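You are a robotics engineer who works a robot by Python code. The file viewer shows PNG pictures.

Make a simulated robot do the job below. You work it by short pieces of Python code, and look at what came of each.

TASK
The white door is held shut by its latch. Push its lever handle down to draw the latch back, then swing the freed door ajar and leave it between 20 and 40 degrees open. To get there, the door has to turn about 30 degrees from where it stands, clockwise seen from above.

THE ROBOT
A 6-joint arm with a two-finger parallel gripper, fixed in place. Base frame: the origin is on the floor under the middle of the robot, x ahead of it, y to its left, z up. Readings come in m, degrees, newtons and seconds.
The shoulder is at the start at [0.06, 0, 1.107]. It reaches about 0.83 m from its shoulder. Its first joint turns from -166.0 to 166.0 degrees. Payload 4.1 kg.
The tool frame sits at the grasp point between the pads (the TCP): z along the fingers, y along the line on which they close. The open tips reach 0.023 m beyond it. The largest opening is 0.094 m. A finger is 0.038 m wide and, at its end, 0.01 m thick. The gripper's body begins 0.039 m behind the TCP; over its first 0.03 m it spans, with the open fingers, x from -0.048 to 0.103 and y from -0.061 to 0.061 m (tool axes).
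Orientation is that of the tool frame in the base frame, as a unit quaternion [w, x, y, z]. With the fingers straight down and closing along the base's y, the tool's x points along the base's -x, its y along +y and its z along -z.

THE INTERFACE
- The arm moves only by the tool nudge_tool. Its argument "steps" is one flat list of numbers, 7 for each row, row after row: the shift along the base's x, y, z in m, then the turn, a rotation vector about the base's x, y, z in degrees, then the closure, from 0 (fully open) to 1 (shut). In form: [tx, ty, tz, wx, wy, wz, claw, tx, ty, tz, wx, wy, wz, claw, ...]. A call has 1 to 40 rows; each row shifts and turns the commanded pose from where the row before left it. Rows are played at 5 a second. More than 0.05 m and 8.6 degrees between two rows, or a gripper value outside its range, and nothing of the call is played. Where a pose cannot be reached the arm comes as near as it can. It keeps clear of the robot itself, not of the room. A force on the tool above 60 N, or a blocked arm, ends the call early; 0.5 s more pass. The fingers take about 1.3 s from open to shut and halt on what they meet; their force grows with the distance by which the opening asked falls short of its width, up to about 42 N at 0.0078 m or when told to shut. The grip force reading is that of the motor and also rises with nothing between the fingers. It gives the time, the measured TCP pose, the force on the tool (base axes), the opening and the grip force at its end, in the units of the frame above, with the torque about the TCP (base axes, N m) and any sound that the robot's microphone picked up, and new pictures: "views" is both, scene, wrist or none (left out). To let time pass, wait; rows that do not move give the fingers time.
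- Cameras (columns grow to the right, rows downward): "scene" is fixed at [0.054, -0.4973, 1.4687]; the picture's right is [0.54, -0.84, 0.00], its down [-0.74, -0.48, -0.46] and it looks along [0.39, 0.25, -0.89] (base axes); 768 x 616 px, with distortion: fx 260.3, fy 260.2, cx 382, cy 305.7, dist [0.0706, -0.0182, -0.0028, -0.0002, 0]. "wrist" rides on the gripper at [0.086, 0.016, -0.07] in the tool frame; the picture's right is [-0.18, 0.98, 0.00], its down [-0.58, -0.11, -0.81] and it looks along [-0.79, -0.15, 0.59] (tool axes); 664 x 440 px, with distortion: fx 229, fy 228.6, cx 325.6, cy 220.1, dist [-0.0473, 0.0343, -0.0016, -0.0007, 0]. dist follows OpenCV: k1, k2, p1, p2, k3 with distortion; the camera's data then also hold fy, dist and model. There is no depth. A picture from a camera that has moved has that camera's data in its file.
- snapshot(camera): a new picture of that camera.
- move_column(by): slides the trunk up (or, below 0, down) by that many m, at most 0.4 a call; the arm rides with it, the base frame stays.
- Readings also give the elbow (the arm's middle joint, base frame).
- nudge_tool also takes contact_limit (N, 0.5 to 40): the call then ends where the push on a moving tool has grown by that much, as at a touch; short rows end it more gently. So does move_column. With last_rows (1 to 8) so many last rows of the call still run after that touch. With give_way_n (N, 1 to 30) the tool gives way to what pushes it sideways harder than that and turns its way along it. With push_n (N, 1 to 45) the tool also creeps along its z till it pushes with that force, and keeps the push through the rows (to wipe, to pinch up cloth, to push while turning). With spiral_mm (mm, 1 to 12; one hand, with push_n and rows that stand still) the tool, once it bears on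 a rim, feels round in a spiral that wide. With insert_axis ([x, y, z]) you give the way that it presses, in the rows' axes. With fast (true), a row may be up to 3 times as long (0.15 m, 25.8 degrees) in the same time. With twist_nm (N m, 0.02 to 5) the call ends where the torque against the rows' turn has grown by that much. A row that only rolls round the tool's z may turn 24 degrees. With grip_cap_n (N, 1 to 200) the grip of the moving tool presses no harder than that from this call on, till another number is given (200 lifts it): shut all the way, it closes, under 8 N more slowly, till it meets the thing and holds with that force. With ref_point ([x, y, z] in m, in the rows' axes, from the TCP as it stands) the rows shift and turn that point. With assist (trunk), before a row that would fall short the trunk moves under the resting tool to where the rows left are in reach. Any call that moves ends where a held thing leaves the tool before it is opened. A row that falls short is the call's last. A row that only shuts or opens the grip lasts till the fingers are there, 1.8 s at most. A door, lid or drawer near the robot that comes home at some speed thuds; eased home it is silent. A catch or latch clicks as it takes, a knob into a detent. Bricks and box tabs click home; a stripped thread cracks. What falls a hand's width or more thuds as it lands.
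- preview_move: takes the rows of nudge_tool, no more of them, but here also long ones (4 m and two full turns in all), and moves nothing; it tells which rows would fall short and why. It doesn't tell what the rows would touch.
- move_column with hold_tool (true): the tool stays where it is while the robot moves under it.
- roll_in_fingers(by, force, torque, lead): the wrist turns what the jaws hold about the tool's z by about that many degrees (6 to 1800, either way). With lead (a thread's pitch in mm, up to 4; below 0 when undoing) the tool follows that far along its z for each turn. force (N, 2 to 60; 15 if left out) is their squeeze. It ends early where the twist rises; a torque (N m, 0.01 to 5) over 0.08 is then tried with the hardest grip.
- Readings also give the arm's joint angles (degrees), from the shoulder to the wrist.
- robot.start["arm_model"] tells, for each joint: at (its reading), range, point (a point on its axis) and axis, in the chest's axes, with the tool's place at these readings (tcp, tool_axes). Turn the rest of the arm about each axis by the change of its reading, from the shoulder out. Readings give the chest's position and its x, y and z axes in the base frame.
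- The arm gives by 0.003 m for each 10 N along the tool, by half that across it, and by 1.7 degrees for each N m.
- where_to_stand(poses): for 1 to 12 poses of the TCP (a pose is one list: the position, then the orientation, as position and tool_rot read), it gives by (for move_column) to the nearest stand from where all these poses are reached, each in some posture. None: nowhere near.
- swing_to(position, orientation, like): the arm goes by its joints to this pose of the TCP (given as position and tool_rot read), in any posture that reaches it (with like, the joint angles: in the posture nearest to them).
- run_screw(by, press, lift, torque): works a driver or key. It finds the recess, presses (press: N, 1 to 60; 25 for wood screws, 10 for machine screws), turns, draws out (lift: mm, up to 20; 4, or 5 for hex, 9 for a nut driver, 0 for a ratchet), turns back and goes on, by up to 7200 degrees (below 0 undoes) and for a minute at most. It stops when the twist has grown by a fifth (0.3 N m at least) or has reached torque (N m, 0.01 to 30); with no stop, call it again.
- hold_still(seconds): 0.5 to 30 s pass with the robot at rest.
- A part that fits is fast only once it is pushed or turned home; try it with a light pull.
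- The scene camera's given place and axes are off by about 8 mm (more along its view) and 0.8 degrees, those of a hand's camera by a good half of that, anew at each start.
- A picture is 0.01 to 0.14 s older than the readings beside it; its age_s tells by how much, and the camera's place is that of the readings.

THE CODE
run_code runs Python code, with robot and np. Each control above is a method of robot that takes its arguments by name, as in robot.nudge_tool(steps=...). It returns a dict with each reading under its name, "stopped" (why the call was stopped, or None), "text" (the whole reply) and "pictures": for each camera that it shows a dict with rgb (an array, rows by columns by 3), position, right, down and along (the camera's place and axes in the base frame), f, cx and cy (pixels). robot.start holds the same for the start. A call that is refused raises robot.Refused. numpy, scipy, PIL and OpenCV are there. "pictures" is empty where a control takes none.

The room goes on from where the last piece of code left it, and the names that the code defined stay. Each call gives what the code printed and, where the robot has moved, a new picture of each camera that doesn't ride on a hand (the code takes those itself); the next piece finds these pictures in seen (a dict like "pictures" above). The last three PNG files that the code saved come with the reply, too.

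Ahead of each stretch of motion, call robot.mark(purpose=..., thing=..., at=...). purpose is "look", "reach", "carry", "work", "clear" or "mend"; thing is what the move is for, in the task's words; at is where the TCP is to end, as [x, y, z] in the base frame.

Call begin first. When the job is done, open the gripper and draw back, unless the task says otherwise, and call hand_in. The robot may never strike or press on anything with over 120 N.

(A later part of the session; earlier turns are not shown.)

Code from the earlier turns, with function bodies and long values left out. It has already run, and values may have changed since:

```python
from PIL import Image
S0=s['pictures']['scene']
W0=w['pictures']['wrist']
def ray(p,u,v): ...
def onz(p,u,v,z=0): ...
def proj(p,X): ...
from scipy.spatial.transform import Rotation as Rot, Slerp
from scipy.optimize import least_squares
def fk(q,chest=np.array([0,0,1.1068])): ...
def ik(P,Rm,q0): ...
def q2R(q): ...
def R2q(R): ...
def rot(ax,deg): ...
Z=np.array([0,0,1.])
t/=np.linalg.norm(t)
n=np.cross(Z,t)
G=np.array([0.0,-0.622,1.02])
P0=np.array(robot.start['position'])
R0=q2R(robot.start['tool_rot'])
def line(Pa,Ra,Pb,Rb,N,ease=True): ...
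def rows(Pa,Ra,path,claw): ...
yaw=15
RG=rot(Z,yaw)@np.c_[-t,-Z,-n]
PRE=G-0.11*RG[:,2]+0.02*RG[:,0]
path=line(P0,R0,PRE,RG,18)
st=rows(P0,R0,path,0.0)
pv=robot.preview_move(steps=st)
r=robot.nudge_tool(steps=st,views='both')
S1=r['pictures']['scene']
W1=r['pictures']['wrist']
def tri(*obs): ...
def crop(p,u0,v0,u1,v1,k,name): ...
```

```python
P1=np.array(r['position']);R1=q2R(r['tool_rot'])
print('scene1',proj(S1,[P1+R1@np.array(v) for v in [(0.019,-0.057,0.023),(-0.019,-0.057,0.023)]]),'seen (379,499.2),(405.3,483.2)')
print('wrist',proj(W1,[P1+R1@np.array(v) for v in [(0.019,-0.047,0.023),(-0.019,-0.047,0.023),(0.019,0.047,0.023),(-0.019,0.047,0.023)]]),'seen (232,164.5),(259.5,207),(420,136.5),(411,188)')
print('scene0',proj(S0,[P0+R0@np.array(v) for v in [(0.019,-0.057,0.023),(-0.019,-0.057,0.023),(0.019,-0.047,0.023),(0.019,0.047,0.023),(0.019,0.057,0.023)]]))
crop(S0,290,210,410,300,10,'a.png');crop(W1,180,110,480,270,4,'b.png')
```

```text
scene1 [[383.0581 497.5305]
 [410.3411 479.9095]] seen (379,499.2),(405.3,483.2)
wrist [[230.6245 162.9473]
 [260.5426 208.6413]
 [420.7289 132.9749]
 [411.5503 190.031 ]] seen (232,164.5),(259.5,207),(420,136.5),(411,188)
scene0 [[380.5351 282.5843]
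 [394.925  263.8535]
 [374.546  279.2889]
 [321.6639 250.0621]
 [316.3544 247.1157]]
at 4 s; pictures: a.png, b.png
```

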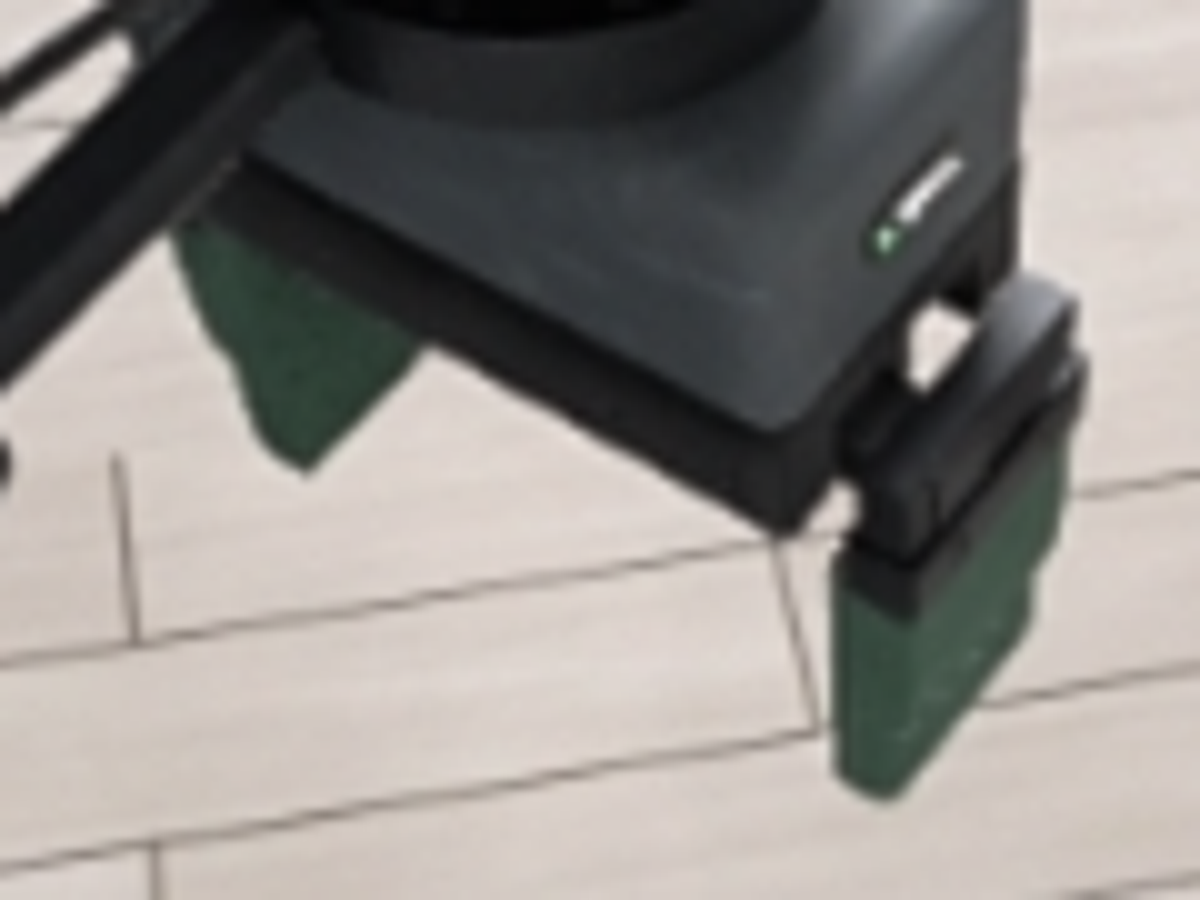

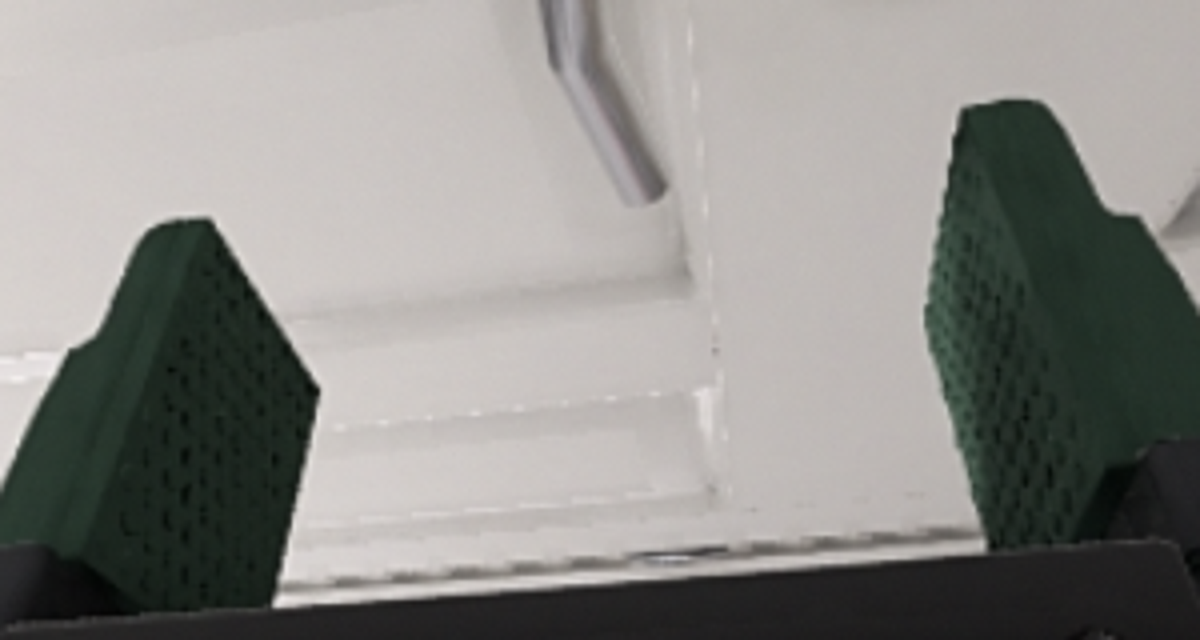

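```python
def adj(p,x):
    q=dict(p);R=np.array([p['right'],p['down'],p['along']]).T
    q['position']=np.array(p['position'])+R@x[:3];R2=R@Rot.from_rotvec(x[3:]).as_matrix()
    q['right'],q['down'],q['along']=R2.T;return q
known=[('s',S1,P1+R1@[0.018,-0.055,0.023],(379,499.2)),('s',S1,P1+R1@[-0.018,-0.055,0.023],(405.3,483.2)),
('s',S0,P0+R0@[0.018,0.047,0.023],(320.2,256.8)),('s',S0,P0+R0@[0.018,-0.047,0.023],(373,286.8)),
('w',W1,P1+R1@[0.018,-0.047,0.023],(232,164.3)),('w',W1,P1+R1@[-0.018,-0.047,0.023],(259.5,207)),('w',W1,P1+R1@[0.018,0.047,0.023],(420,136.5)),('w',W1,P1+R1@[-0.018,0.047,0.023],(410.7,189))]
pairs={'tip':((472,544.3),W1,(341,158.5),None),'bend':((430,551.5),W1,(323.5,124),None),'panel':((426.7,610.3),W1,(346.3,47.7),None),
'foot1':((498,272.3),W0,(317.5,184.3),0.012),'foot2':((544.5,361.7),W0,(235.2,143.5),0.012),'doorR':((531,455),W0,(170.5,57),0.01),'corner':((686,421.5),W0,(155,168),None)}
def res(x):
    out=list(x[:3]/[.006,.006,.01])+list(x[3:6]/np.radians(.6))+list(x[6:9]/.004)+list(x[9:12]/np.radians(.4))
    for k,p,X,uv in known:
        out+=list((proj(adj(p,x[:6] if k=='s' else x[6:12]),X)[0]-uv)/(0.8 if k=='s' else 1.5))
    for i,(nm,(a,Wp,b,z)) in enumerate(pairs.items()):
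        X=x[12+3*i:15+3*i]
        out+=list((proj(adj(S1,x[:6]),X)[0]-a)/1.0)+list((proj(adj(Wp,x[6:12]),X)[0]-b)/1.2)
        if z is not None: out.append((X[2]-z)/.005)
    return np.array(out)
x0=np.r_[np.zeros(12),np.concatenate([tri((S1,a),(Wp,b))[0] for a,Wp,b,z in pairs.values()])]
sol=least_squares(res,x0,x_scale=0.01);x=sol.x;XS,XW=x[:6],x[6:12]
print(sol.cost,XS[:3],np.degrees(XS[3:]),XW[:3],np.degrees(XW[3:]));print(res(x).round(1))
for i,nm in enumerate(pairs):
    X=x[12+3*i:15+3*i];print(nm,X,X@t,X@n)
Sa=adj(S1,XS);Wa=adj(W1,XW)
for nme,uv in dict(doorL=(369.5,495),d1=(416.7,482.3),d2=(467,470),doorR=(530,454.5)).items():
    X=onz(Sa,*uv,0.01);print(nme,X,X@t,X@n)
for uv in [(386.5,575),(388,590),(391,612),(405,558),(430,551.5),(450,547.5)]:
    X=onz(Sa,*uv,1.022);print(uv,X,X@t,X@n)
def onplane(p,u,v,nn,c):
    o,d=ray(p,u,v);return o+d*(c-o@nn)/(d@nn)
```

```text
7.925885410935669 [ 0.0045 -0.008  -0.0087] [ 0.2328 -0.0346 -0.288 ] [-0.0003  0.     -0.0009] [ 0.0932  0.2298 -0.3506]
[ 0.8 -1.3 -0.9  0.4 -0.1 -0.5 -0.1  0.  -0.2  0.2  0.6 -0.9  0.3  0.9
 -0.9  0.6  0.9  0.2 -1.  -1.   0.2  0.1  0.3  0.4 -0.2  0.1  0.1  0.6
  0.5 -0.8 -0.2 -1.   0.6 -0.7 -0.2 -0.7 -0.   0.   0.   0.   0.3  0.1
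  0.4 -0.2  0.   0.1  0.4  0.5  0.2  0.1 -0.6  0.2 -0.5  0.7 -0.1  0.1
 -0.1 -0.1 -0.2]
tip [ 0.0325 -0.6609  1.0157] 0.4890378121561614 -0.4457149743100874
bend [-0.0034 -0.6162  1.0242] 0.4320625757096973 -0.43928959218509
panel [-0.0579 -0.644   0.9988] 0.41304482992278796 -0.49746613517650246
foot1 [ 1.3528 -0.5922  0.0122] 1.3768886738198576 0.5339476226551558
foot2 [ 0.9102 -1.0341  0.0123] 1.3745797355560505 -0.09154705363507555
doorR [ 0.4225 -1.1126  0.0095] 1.0840713117375806 -0.49106935248752304
corner [ 0.9581 -1.645   0.0611] 1.8393123137441771 -0.49087428092514296
doorL [-0.1314 -0.5601  0.01  ] 0.3017272701512633 -0.4897920795806271
d1 [ 0.0264 -0.7157  0.01  ] 0.5233796872996134 -0.4888622206507119
d2 [ 0.1988 -0.8886  0.01  ] 0.7674884166846141 -0.489959198238905
doorR [ 0.4245 -1.11    0.01  ] 1.0837038715142333 -0.48780886471570895
(386.5, 575) [-0.0535 -0.581   1.022 ] 0.37172868500127026 -0.4497772407380671
(388, 590) [-0.0634 -0.5896  1.022 ] 0.3707455480147531 -0.46278065394601636
(391, 612) [-0.0767 -0.6023  1.022 ] 0.37028081725108986 -0.481225372120972
(405, 558) [-0.0277 -0.5926  1.022 ] 0.398167556176628 -0.43971117456176023
(430, 551.5) [-0.0047 -0.6164  1.022 ] 0.43127896415339095 -0.44035525504343004
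(450, 547.5) [ 0.0131 -0.6361  1.022 ] 0.4578122724647119 -0.4418566801327377
at 4 s; pictures: none, as the robot has not moved
```

```python
def D(tt,nn,z): return tt*t+nn*n+z*Z
for uv in [(312,42),(315,75),(323.5,124),(332,142),(341,158.5)]:
    X=onplane(Wa,*uv,n,-0.441);print(uv,X@t,X[2])
X=onplane(Wa,310.5,2,t,0.365);print('stem',X@n,X[2])
G=D(0.459,-0.444,1.020)
RG2=rot(n,8)@RG
Pc,Rc=PRE,RG
path=line(Pc,Rc,G,RG2,9)
robot.mark(purpose='reach',thing='lever handle',at=[float(x) for x in G])
r=robot.nudge_tool(steps=rows(Pc,Rc,path,np.linspace(0.1,0.5,9)),views='both');print(r['text'])
Pc,Rc=G,RG2
S2=r['pictures']['scene'];W2=r['pictures']['wrist']
Image.fromarray(W2['rgb']).resize((1328,880),Image.LANCZOS).save('w.png');crop(S2,330,430,520,616,5,'b.png')
```

```text
(312, 42) 0.3713947905239655 1.0194712525035823
(315, 75) 0.3912955792330082 1.0220756277382967
(323.5, 124) 0.4348009155164683 1.024366429804977
(332, 142) 0.45819760076284494 1.0206669761983307
(341, 158.5) 0.48481766973108437 1.0152681604516396
stem -0.466774425816145 1.0183045319312531
time_s: 6.5
position: [0.011, -0.6392, 1.0196]
tool_rot: [-0.224, 0.141, 0.707, -0.656]
contact_force: [0.2, -0.4, 0.1]
ft_torque: [-0.01, 0.0, 0.0]
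grip_width: 0.0471
grasp_force: 0.1
joint angles: [85.3, 50.1, 0.0, 94.3, -138.6, 59.5, 59.8]
elbow: [0.0824, -0.2652, 1.2792]
joints allow a turn about the tool's z of: [110.0, -230.0]
trunk travel left (down, up): [-0.537, 0.053]
chest position: [-0.0009, -0.0, 1.1068]
chest axes: [[1.0, 0.0, 0.0001], [0.0, 1.0, 0.0001], [-0.0001, -0.0001, 1.0]]
at 7 s; pictures: scene, w.png, b.png
```

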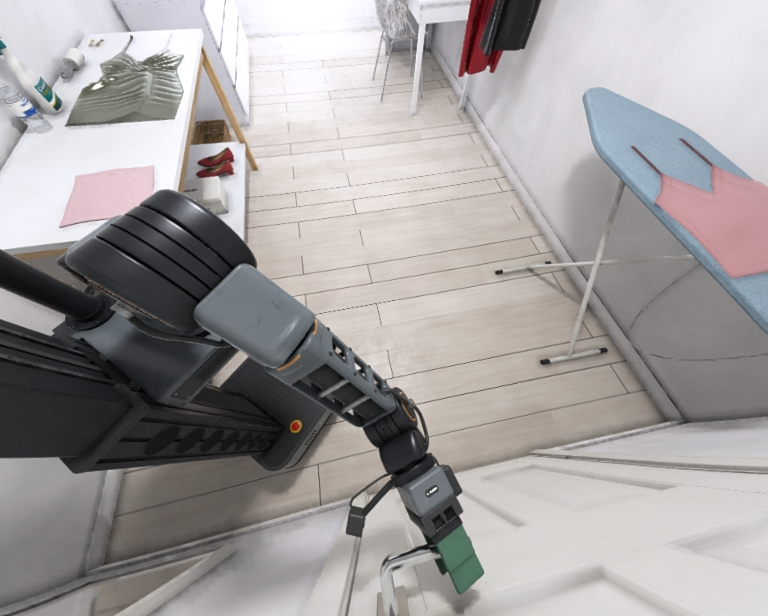

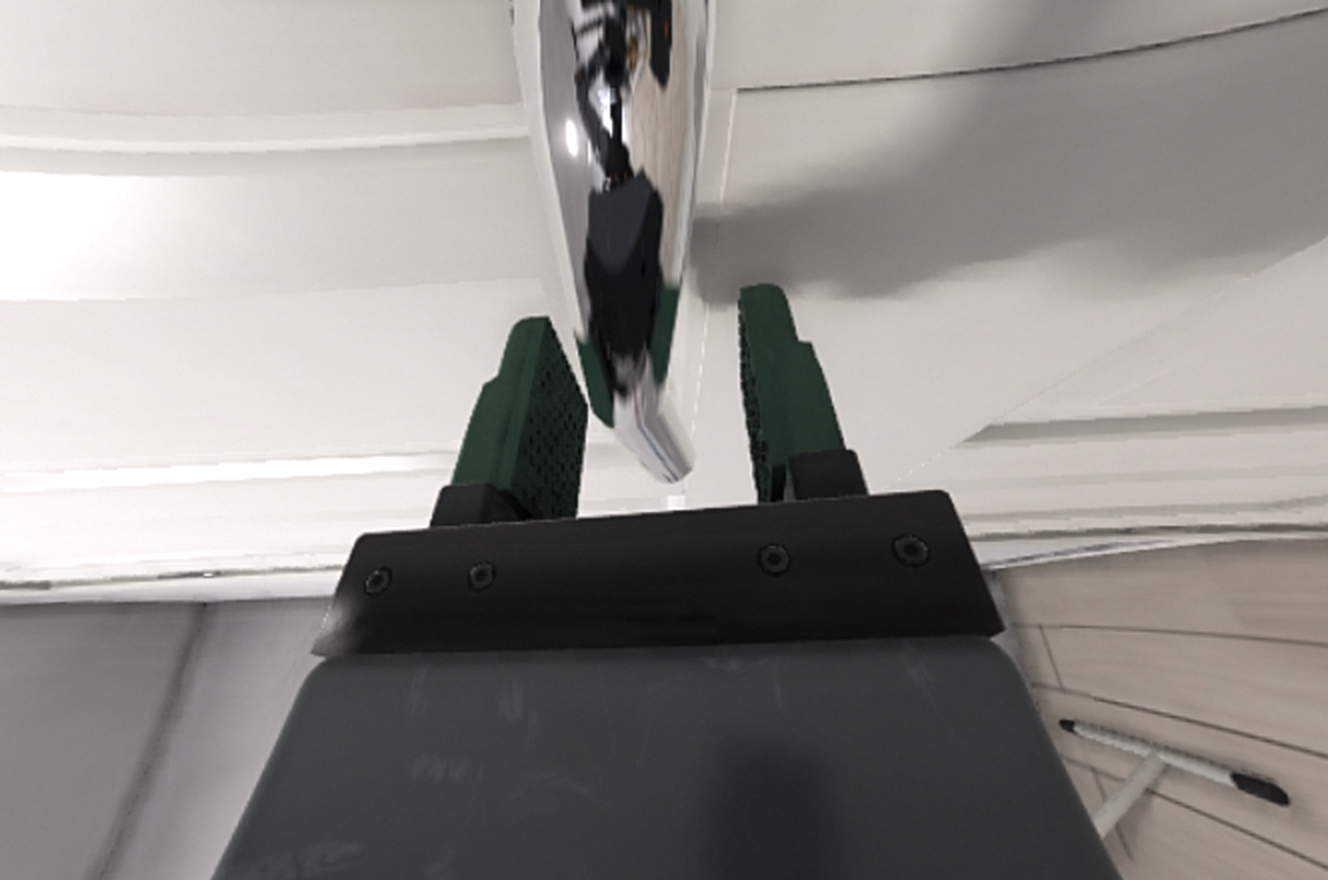

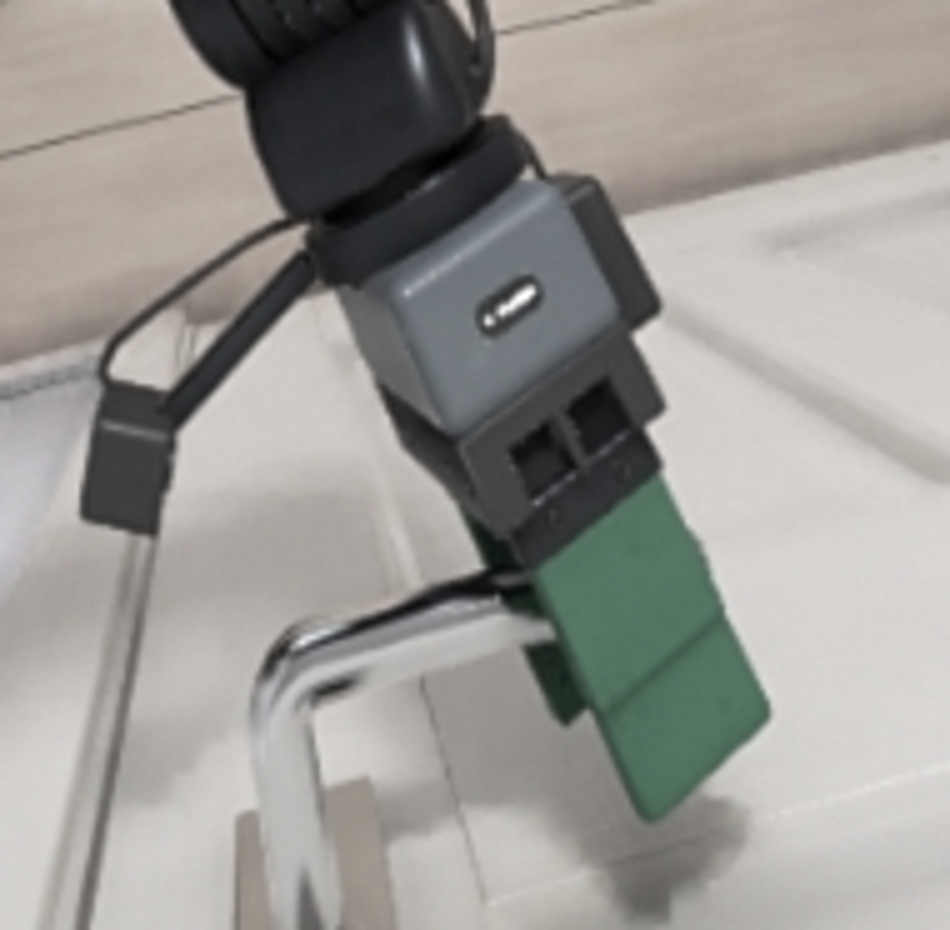

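```python
Wb=adj(W2,XW)
for nm,a,b in [('tip',(341,158.5),(335.5,236)),('panel',(346.3,47.7),(368,44.3))]:
    X,e=tri((Wa,a),(Wb,b));print(nm,X@t,X@n,X[2],e,'tool',q2R(r['tool_rot']).T@(X-r['position']))
r=robot.nudge_tool(steps=[0,0,0,0,0,0,1.0],views='wrist');print(r['text'])
W3=r['pictures']['wrist'];Image.fromarray(W3['rgb']).resize((1328,880),Image.LANCZOS).save('w.png')
```

```text
tip 0.48780812901277926 -0.4432492900551707 1.0153481655064756 [0.0001, 0.0001] tool [-0.0292  0.0002  0.0054]
panel 0.4147873336816466 -0.500538201847786 0.9987337698406515 [0.0001, 0.0001] tool [0.0532 0.0264 0.0429]
time_s: 7.7
position: [0.011, -0.6394, 1.0199]
tool_rot: [-0.225, 0.14, 0.707, -0.656]
contact_force: [0.7, -1.0, 1.8]
mean force: [-0.19, -0.14, 0.86]
ft_torque: [0.14, 0.13, 0.03]
grip_width: 0.0157
grasp_force: 41.9
joint angles: [85.4, 50.1, 0.0, 94.3, -138.6, 59.3, 59.5]
elbow: [0.0824, -0.2652, 1.2792]
joints allow a turn about the tool's z of: [110.0, -230.0]
trunk travel left (down, up): [-0.537, 0.053]
chest position: [-0.0008, 0.0001, 1.1068]
chest axes: [[1.0, 0.0, 0.0], [0.0, 1.0, 0.0], [0.0, 0.0, 1.0]]
at 8 s; pictures: scene, w.png
```

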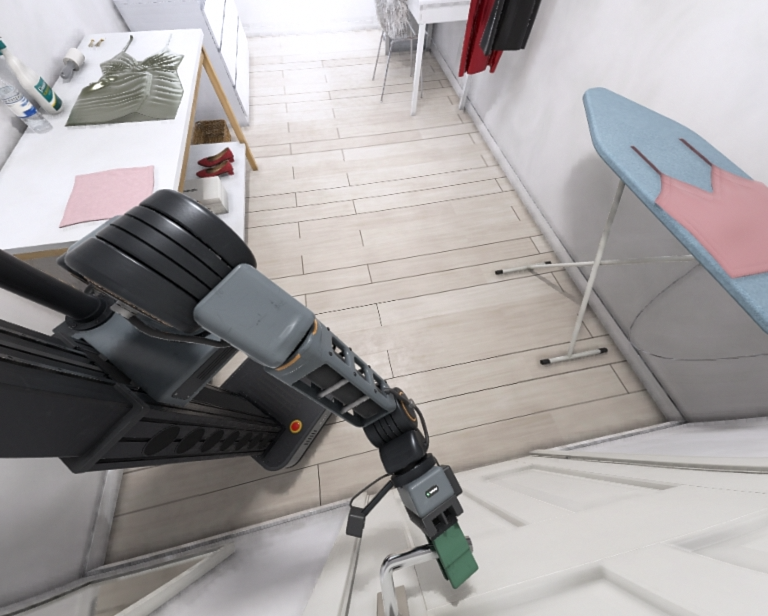

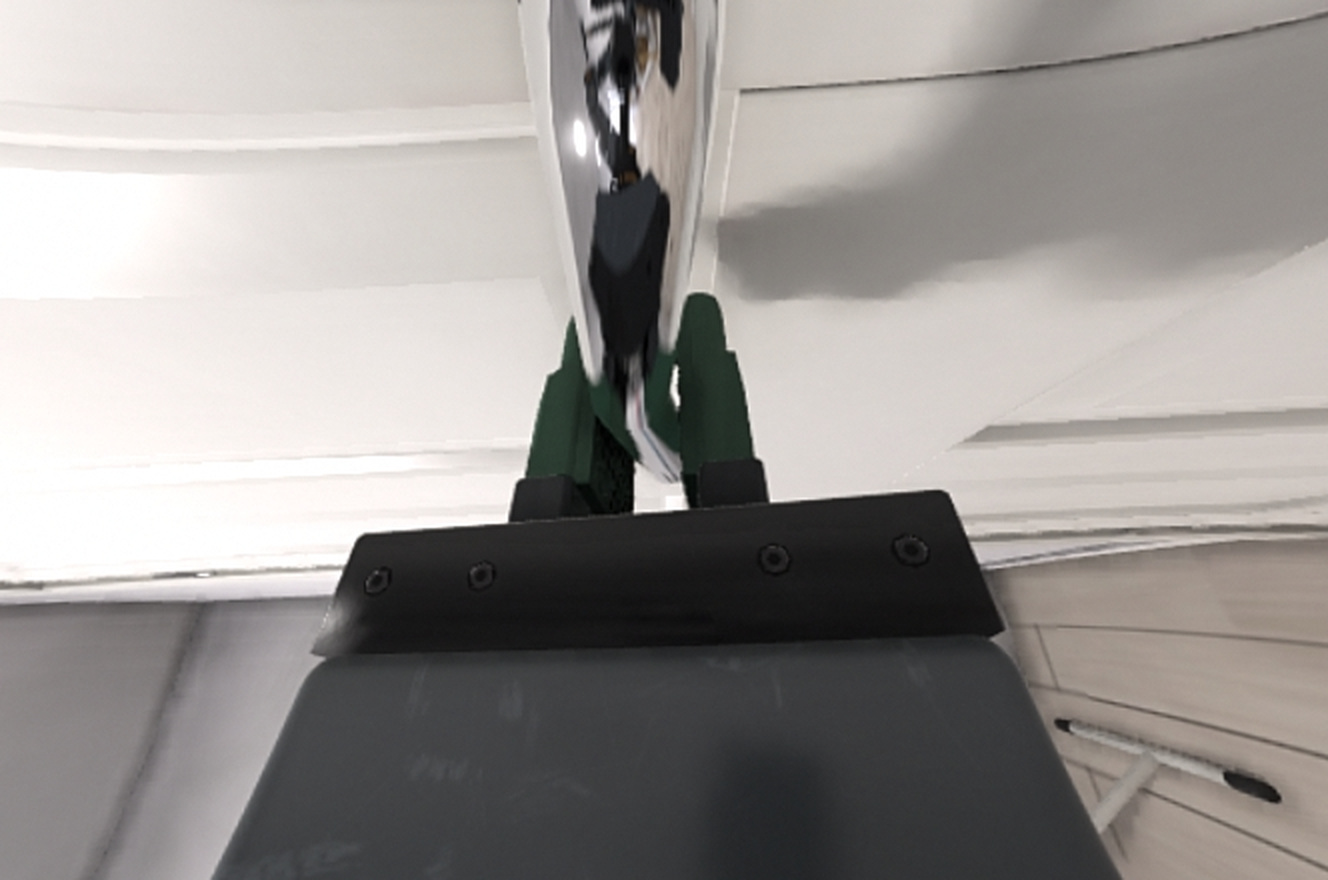

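```python
PV=D(0.371,-0.444,1.0185);H=D(1.087,-0.490,0)
def pose(a,d):
    Q=rot(n,a);P=PV+Q@(G-PV);R=Q@RG2;Qd=rot(Z,-d)
    return H+Qd@(P-H),Qd@R
def report(r,d=0):
    Qd=rot(Z,d);P=H+Qd@(np.array(r['position'])-H);F=Qd@np.array(r['contact_force']);T=Qd@np.array(r['ft_torque'])
    v=P-PV;a=np.degrees(np.arctan2(-v[2],v@t)-np.arctan2(-(G-PV)[2],(G-PV)@t))
    e=rot(n,a)@t
    print('lever',round(a,1),'n',round(P@n,4),'Frad',round(F@e,1),'Ftan',round(F@np.cross(n,e),1),'Fn',round(F@n,1),'Mspindle',round((T+np.cross(v,F))@n,2));return a
path=[pose(a,0) for a in np.linspace(0,27,10)[1:]]
robot.mark(purpose='work',thing='lever handle',at=[float(x) for x in pose(40,0)[0]])
r=robot.nudge_tool(steps=rows(Pc,Rc,path,1.0),contact_limit=25,views='wrist');print(r['text']);report(r)
Image.fromarray(r['pictures']['wrist']['rgb']).save('w.png')
```

```text
time_s: 9.9
position: [0.0051, -0.6333, 0.9802]
tool_rot: [-0.359, -0.009, 0.759, -0.543]
contact_force: [-1.1, 0.3, 2.9]
ft_torque: [0.16, -0.21, 0.0]
grip_width: 0.0157
grasp_force: 42.0
joint angles: [85.3, 52.7, 0.0, 93.7, -133.5, 55.9, 31.9]
elbow: [0.0799, -0.2693, 1.2703]
joints allow a turn about the tool's z of: [140.0, -200.0]
trunk travel left (down, up): [-0.537, 0.053]
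chest position: [-0.0009, 0.0002, 1.1068]
chest axes: [[1.0, 0.0001, 0.0001], [-0.0001, 1.0, -0.0001], [-0.0001, 0.0001, 1.0]]
lever 26.8 n -0.4455 Frad -2.2 Ftan -2.1 Fn -0.6 Mspindle -0.23
at 10 s; pictures: scene, w.png
```

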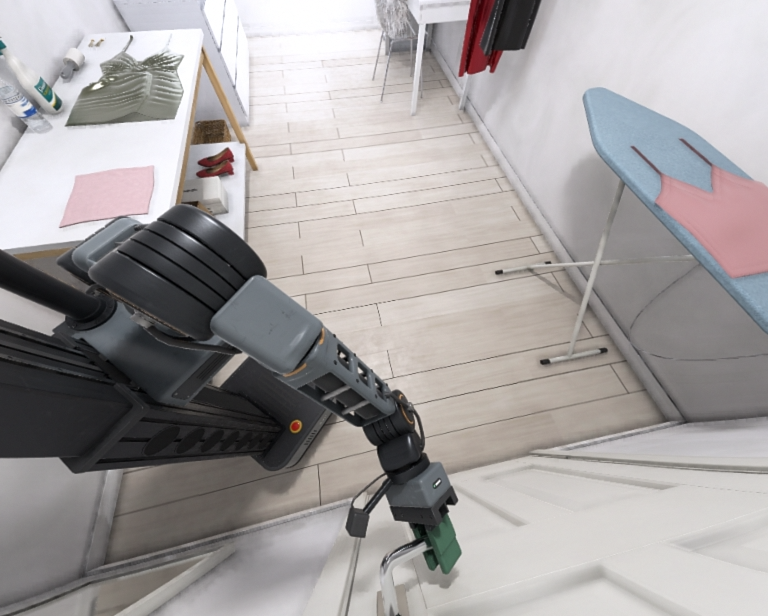

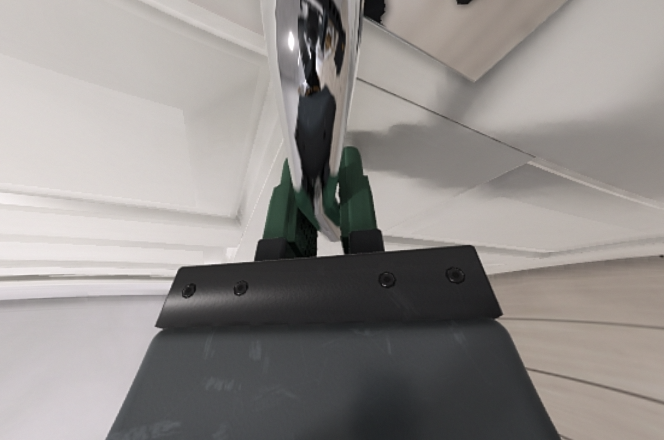

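```python
Pc,Rc=pose(27,0)
path=[pose(a,0) for a in np.arange(29,60,2)]
r=robot.nudge_tool(steps=rows(Pc,Rc,path,1.0),contact_limit=6,views='wrist');print(r['text']);a=report(r)
Image.fromarray(r['pictures']['wrist']['rgb']).save('w.png')
```

```text
time_s: 12.3
position: [-0.0025, -0.6244, 0.964]
tool_rot: [-0.42, -0.086, 0.764, -0.481]
contact_force: [1.6, 0.0, 1.5]
ft_torque: [-0.22, -0.02, 0.05]
grip_width: 0.0157
grasp_force: 42.1
joint angles: [85.6, 53.8, 0.0, 94.1, -131.4, 55.8, 18.6]
elbow: [0.0798, -0.2728, 1.2613]
joints allow a turn about the tool's z of: [150.0, -190.0]
trunk travel left (down, up): [-0.537, 0.053]
chest position: [-0.0008, 0.0001, 1.1067]
chest axes: [[1.0, 0.0, -0.0001], [0.0, 1.0, 0.0], [0.0001, 0.0, 1.0]]
stopped in row 10: the force on the tool changed by as much as was asked; the commanded pose now lies on the row's line, as far along as the tool got
lever 39.9 n -0.4445 Frad -0.1 Ftan -1.9 Fn 1.1 Mspindle -0.33
at 12 s; pictures: scene, w.png
```

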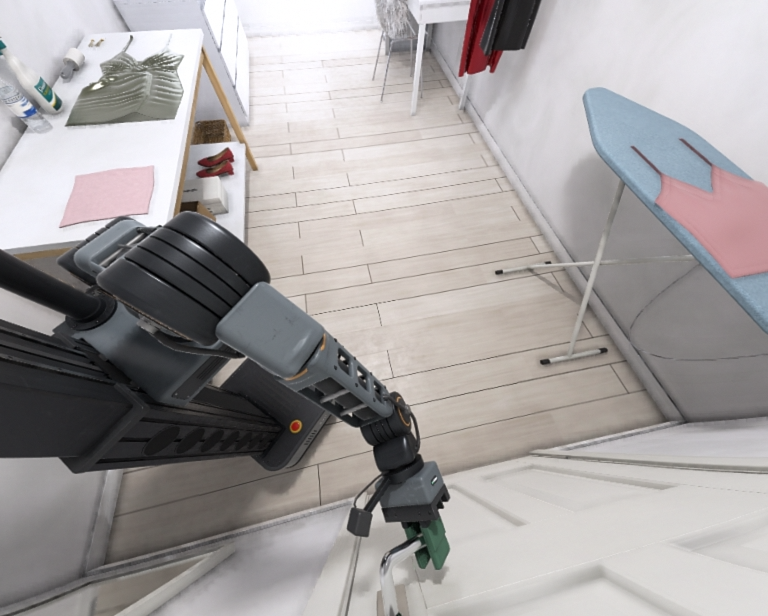

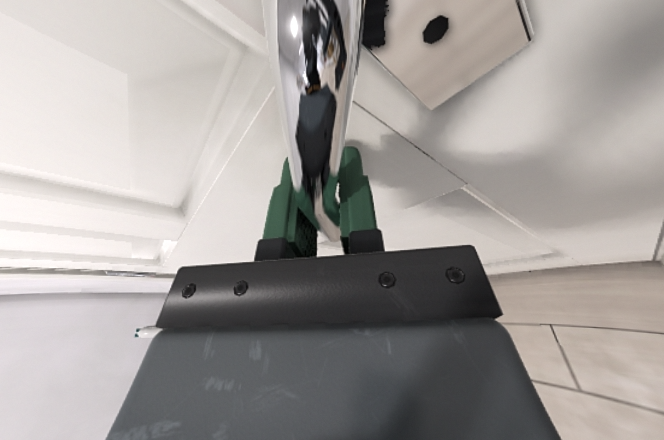

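```python
A=40.0
Pc,Rc=pose(A,0);print(Pc,np.degrees(Rot.from_matrix(q2R(r['tool_rot'])@Rc.T).as_rotvec()))
path=[pose(A,d) for d in np.linspace(0,4,11)[1:]]
robot.mark(purpose='work',thing='white door',at=[float(x) for x in pose(0,30)[0]])
r=robot.nudge_tool(steps=rows(Pc,Rc,path,1.0),contact_limit=22,views='wrist');print(r['text']);a=report(r,4)
Image.fromarray(r['pictures']['wrist']['rgb']).save('w.png')
```

```text
[-0.0015 -0.6246  0.9631] [-0.1209  0.7271  0.0701]
time_s: 14.7
position: [0.0328, -0.5963, 0.9631]
tool_rot: [-0.435, -0.055, 0.769, -0.465]
contact_force: [2.4, -1.3, 0.4]
ft_torque: [-0.08, -0.07, -0.05]
grip_width: 0.0157
grasp_force: 42.2
joint angles: [80.0, 52.0, 0.0, 98.0, -122.0, 60.9, 17.2]
elbow: [0.1078, -0.2619, 1.2681]
joints allow a turn about the tool's z of: [150.0, -190.0]
trunk travel left (down, up): [-0.537, 0.053]
chest position: [-0.0006, -0.0001, 1.1068]
chest axes: [[1.0, 0.0001, -0.0002], [-0.0001, 1.0, 0.0002], [0.0002, -0.0002, 1.0]]
lever 40.2 n -0.4448 Frad 1.7 Ftan -2.0 Fn 1.0 Mspindle -0.28
at 15 s; pictures: scene, w.png
```

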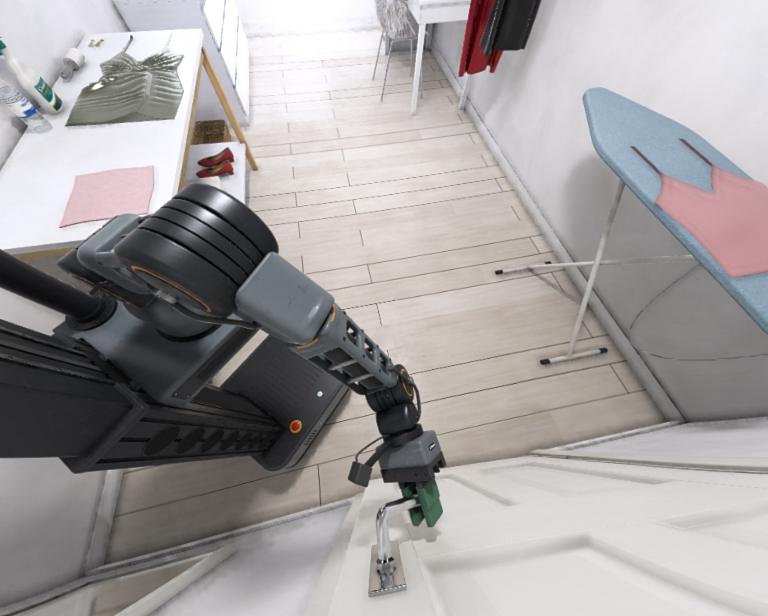

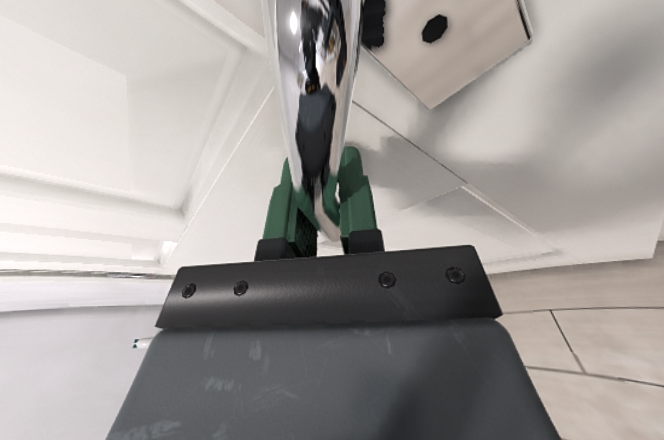

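```python
Pc,Rc=pose(A,4)
ds=np.r_[np.linspace(4,28.5,36)[1:],29.1,29.55,29.85,30]
def la(d):
    s=np.clip((d-6)/16,0,1);return A*(1-(3*s*s-2*s**3))
path=[pose(la(d),d) for d in ds]
st=rows(Pc,Rc,path,1.0)
pv=robot.preview_move(steps=st);print(pv['text'])
if 'every row is in reach' in pv['text']:
    r=robot.nudge_tool(steps=st,contact_limit=18,views='wrist');print(r['text']);a=report(r,30)
    Image.fromarray(r['pictures']['wrist']['rgb']).resize((1328,880),Image.LANCZOS).save('w.png')
```

```text
every row is in reach
time_s: 27.4
position: [0.3036, -0.4981, 1.0208]
tool_rot: [-0.391, 0.318, 0.646, -0.573]
contact_force: [0.8, -8.3, 0.5]
ft_torque: [-0.02, 0.12, -0.33]
grip_width: 0.0157
grasp_force: 42.5
joint angles: [45.9, 62.1, 0.0, 69.0, -78.7, 99.4, 34.3]
elbow: [0.2666, -0.2103, 1.22]
joints allow a turn about the tool's z of: [130.0, -200.0]
trunk travel left (down, up): [-0.537, 0.053]
chest position: [0.0006, -0.0006, 1.107]
chest axes: [[1.0, -0.0002, -0.0002], [0.0002, 1.0, 0.0008], [0.0002, -0.0008, 1.0]]
lever -0.5 n -0.4464 Frad 8.2 Ftan -0.4 Fn -1.4 Mspindle -0.01
at 27 s; pictures: scene, w.png
```

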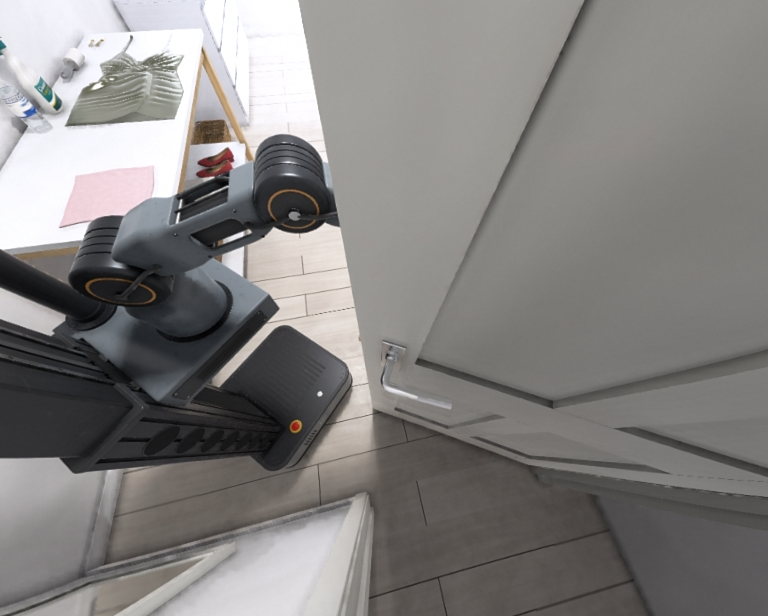

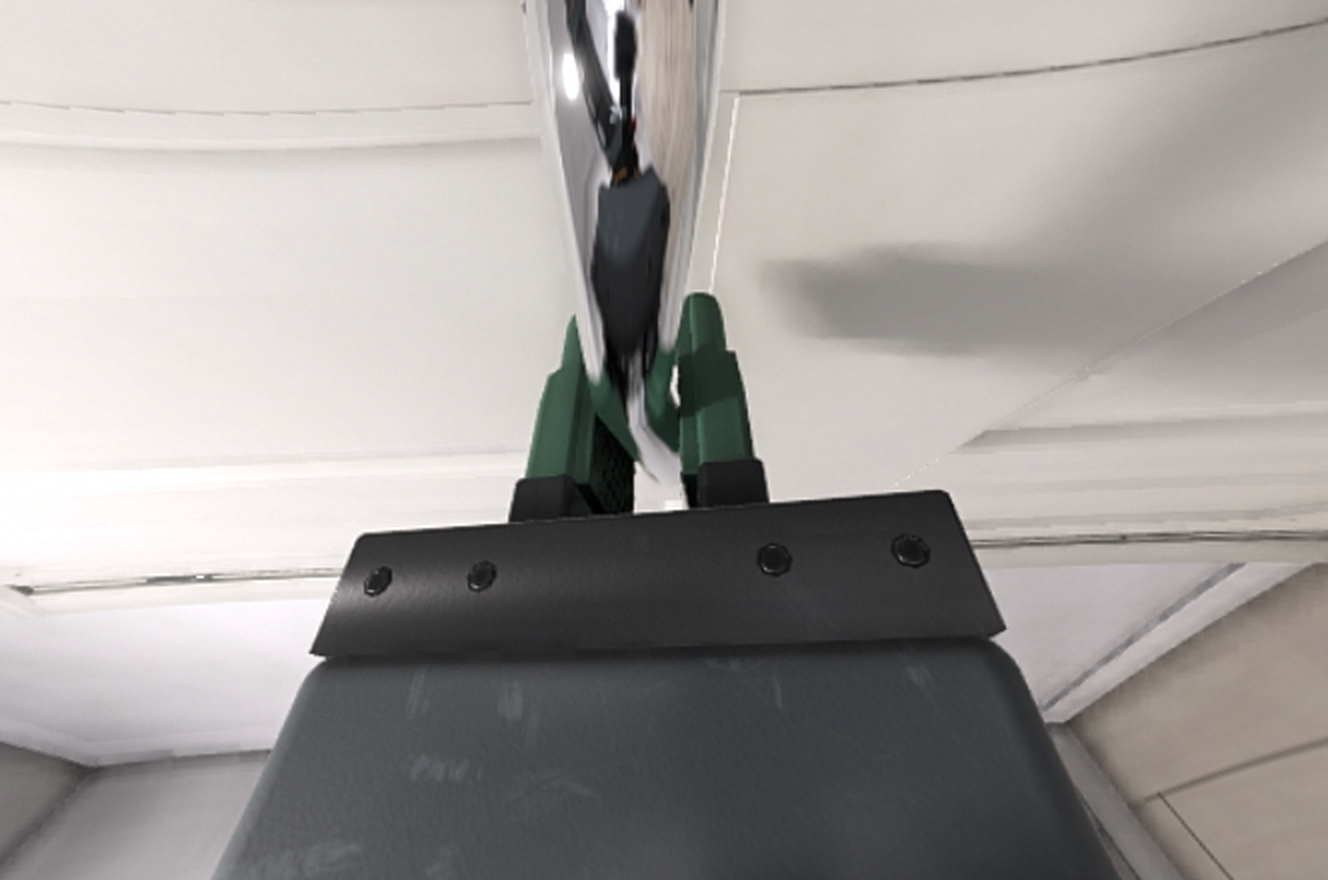

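```python
S4=seen['scene'];Sb=adj(S4,XS)
e=onz(Sb,373.5,408.5,0.01)-onz(Sb,531,466.5,0.01)
ang=np.degrees(np.arctan2(-t[1],-t[0])-np.arctan2(e[1],e[0]));print('door angle',ang,np.linalg.norm(e))
Pc,Rc=pose(0,30)
END=Pc-0.11*Rc[:,2]
path=[(Pc,Rc)]*3+line(Pc,Rc,END,Rc,8)
st=rows(Pc,Rc,path,[0.7,0.55,0.4,0.25,0.1]+[0]*6)
st=rows(Pc,Rc,path[2:],[0.5,0.35,0.2,0.05]+[0]*5)
pv=robot.preview_move(steps=st);print(pv['text'])
if 25<ang<35 and 'every row is in reach' in pv['text']:
    robot.mark(purpose='clear',thing='lever handle',at=[float(x) for x in END])
    r=robot.nudge_tool(steps=st,views='wrist');print(r['text'])
    W5=r['pictures']['wrist'];Image.fromarray(W5['rgb']).resize((1328,880),Image.LANCZOS).save('w.png')
```

```text
door angle 30.09922147978746 0.7827921956180841
every row is in reach
time_s: 31.1
position: [0.399, -0.4406, 1.0239]
tool_rot: [-0.389, 0.316, 0.648, -0.574]
contact_force: [-0.3, -0.1, 0.2]
ft_torque: [-0.01, -0.03, -0.02]
grip_width: 0.0939
grasp_force: 0.0
joint angles: [35.6, 69.0, 0.0, 54.3, -74.1, 109.0, 28.3]
elbow: [0.3084, -0.1762, 1.1855]
joints allow a turn about the tool's z of: [140.0, -200.0]
trunk travel left (down, up): [-0.537, 0.053]
chest position: [-0.0011, -0.0005, 1.1069]
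chest axes: [[1.0, 0.0, 0.0001], [0.0, 1.0, 0.0002], [-0.0001, -0.0002, 1.0]]
at 31 s; pictures: scene, w.png
```

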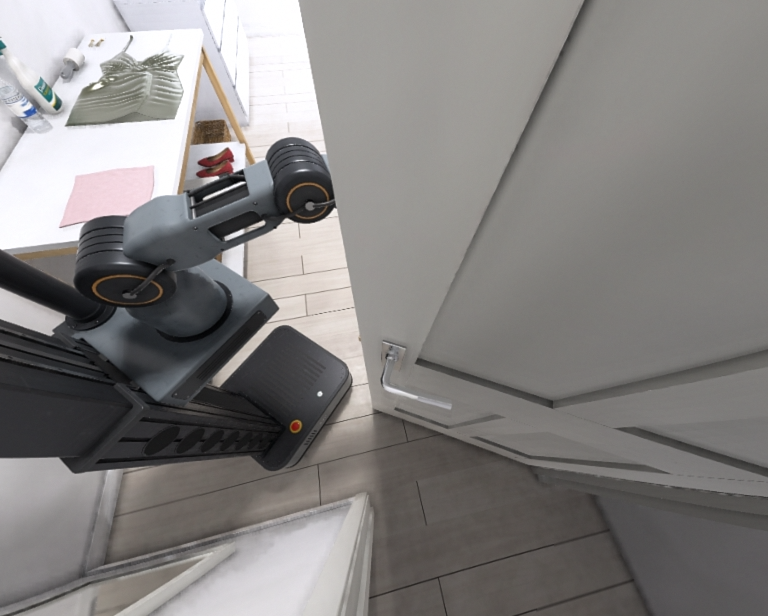

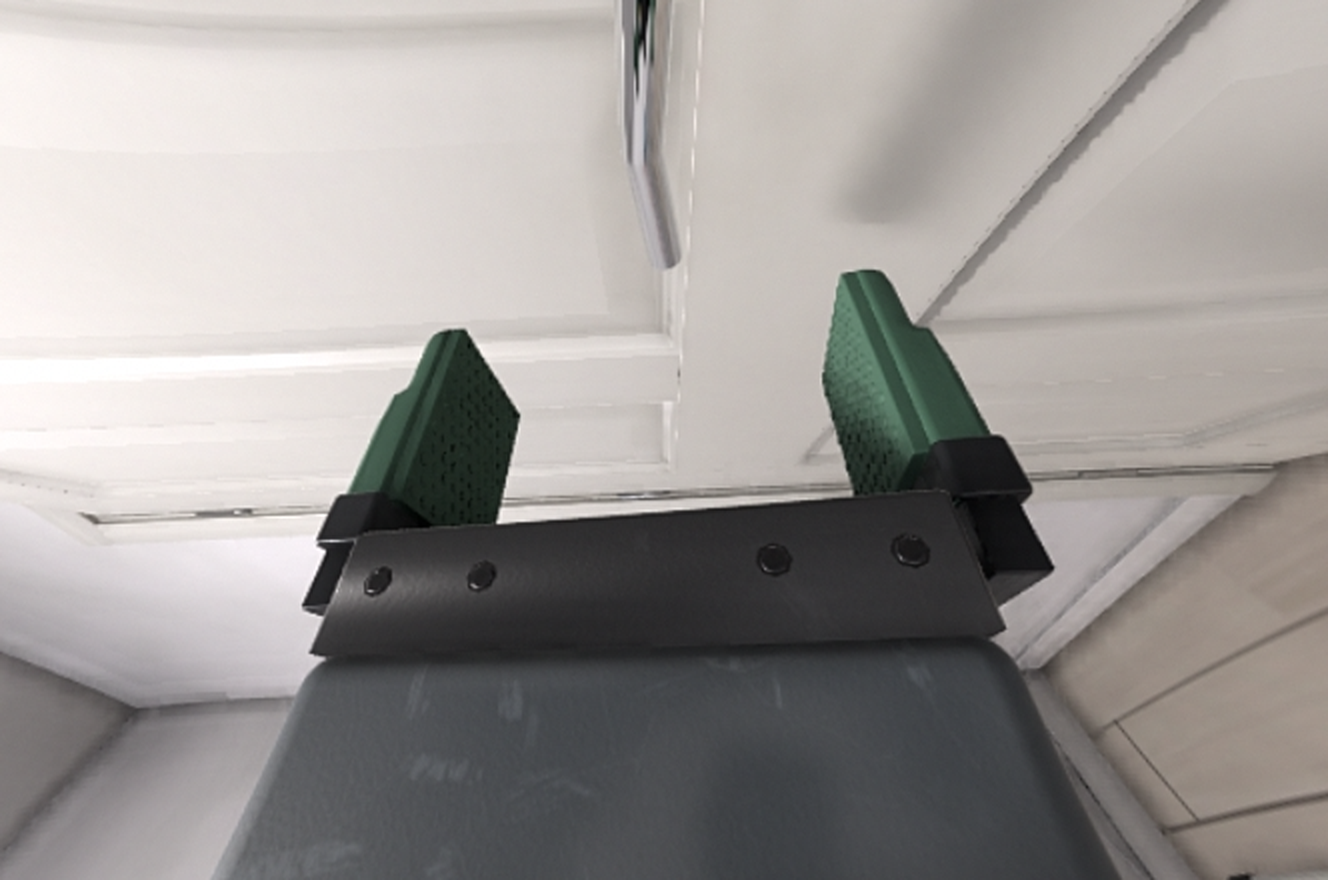

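Request:
hand_in()

```text
Handed in.
```

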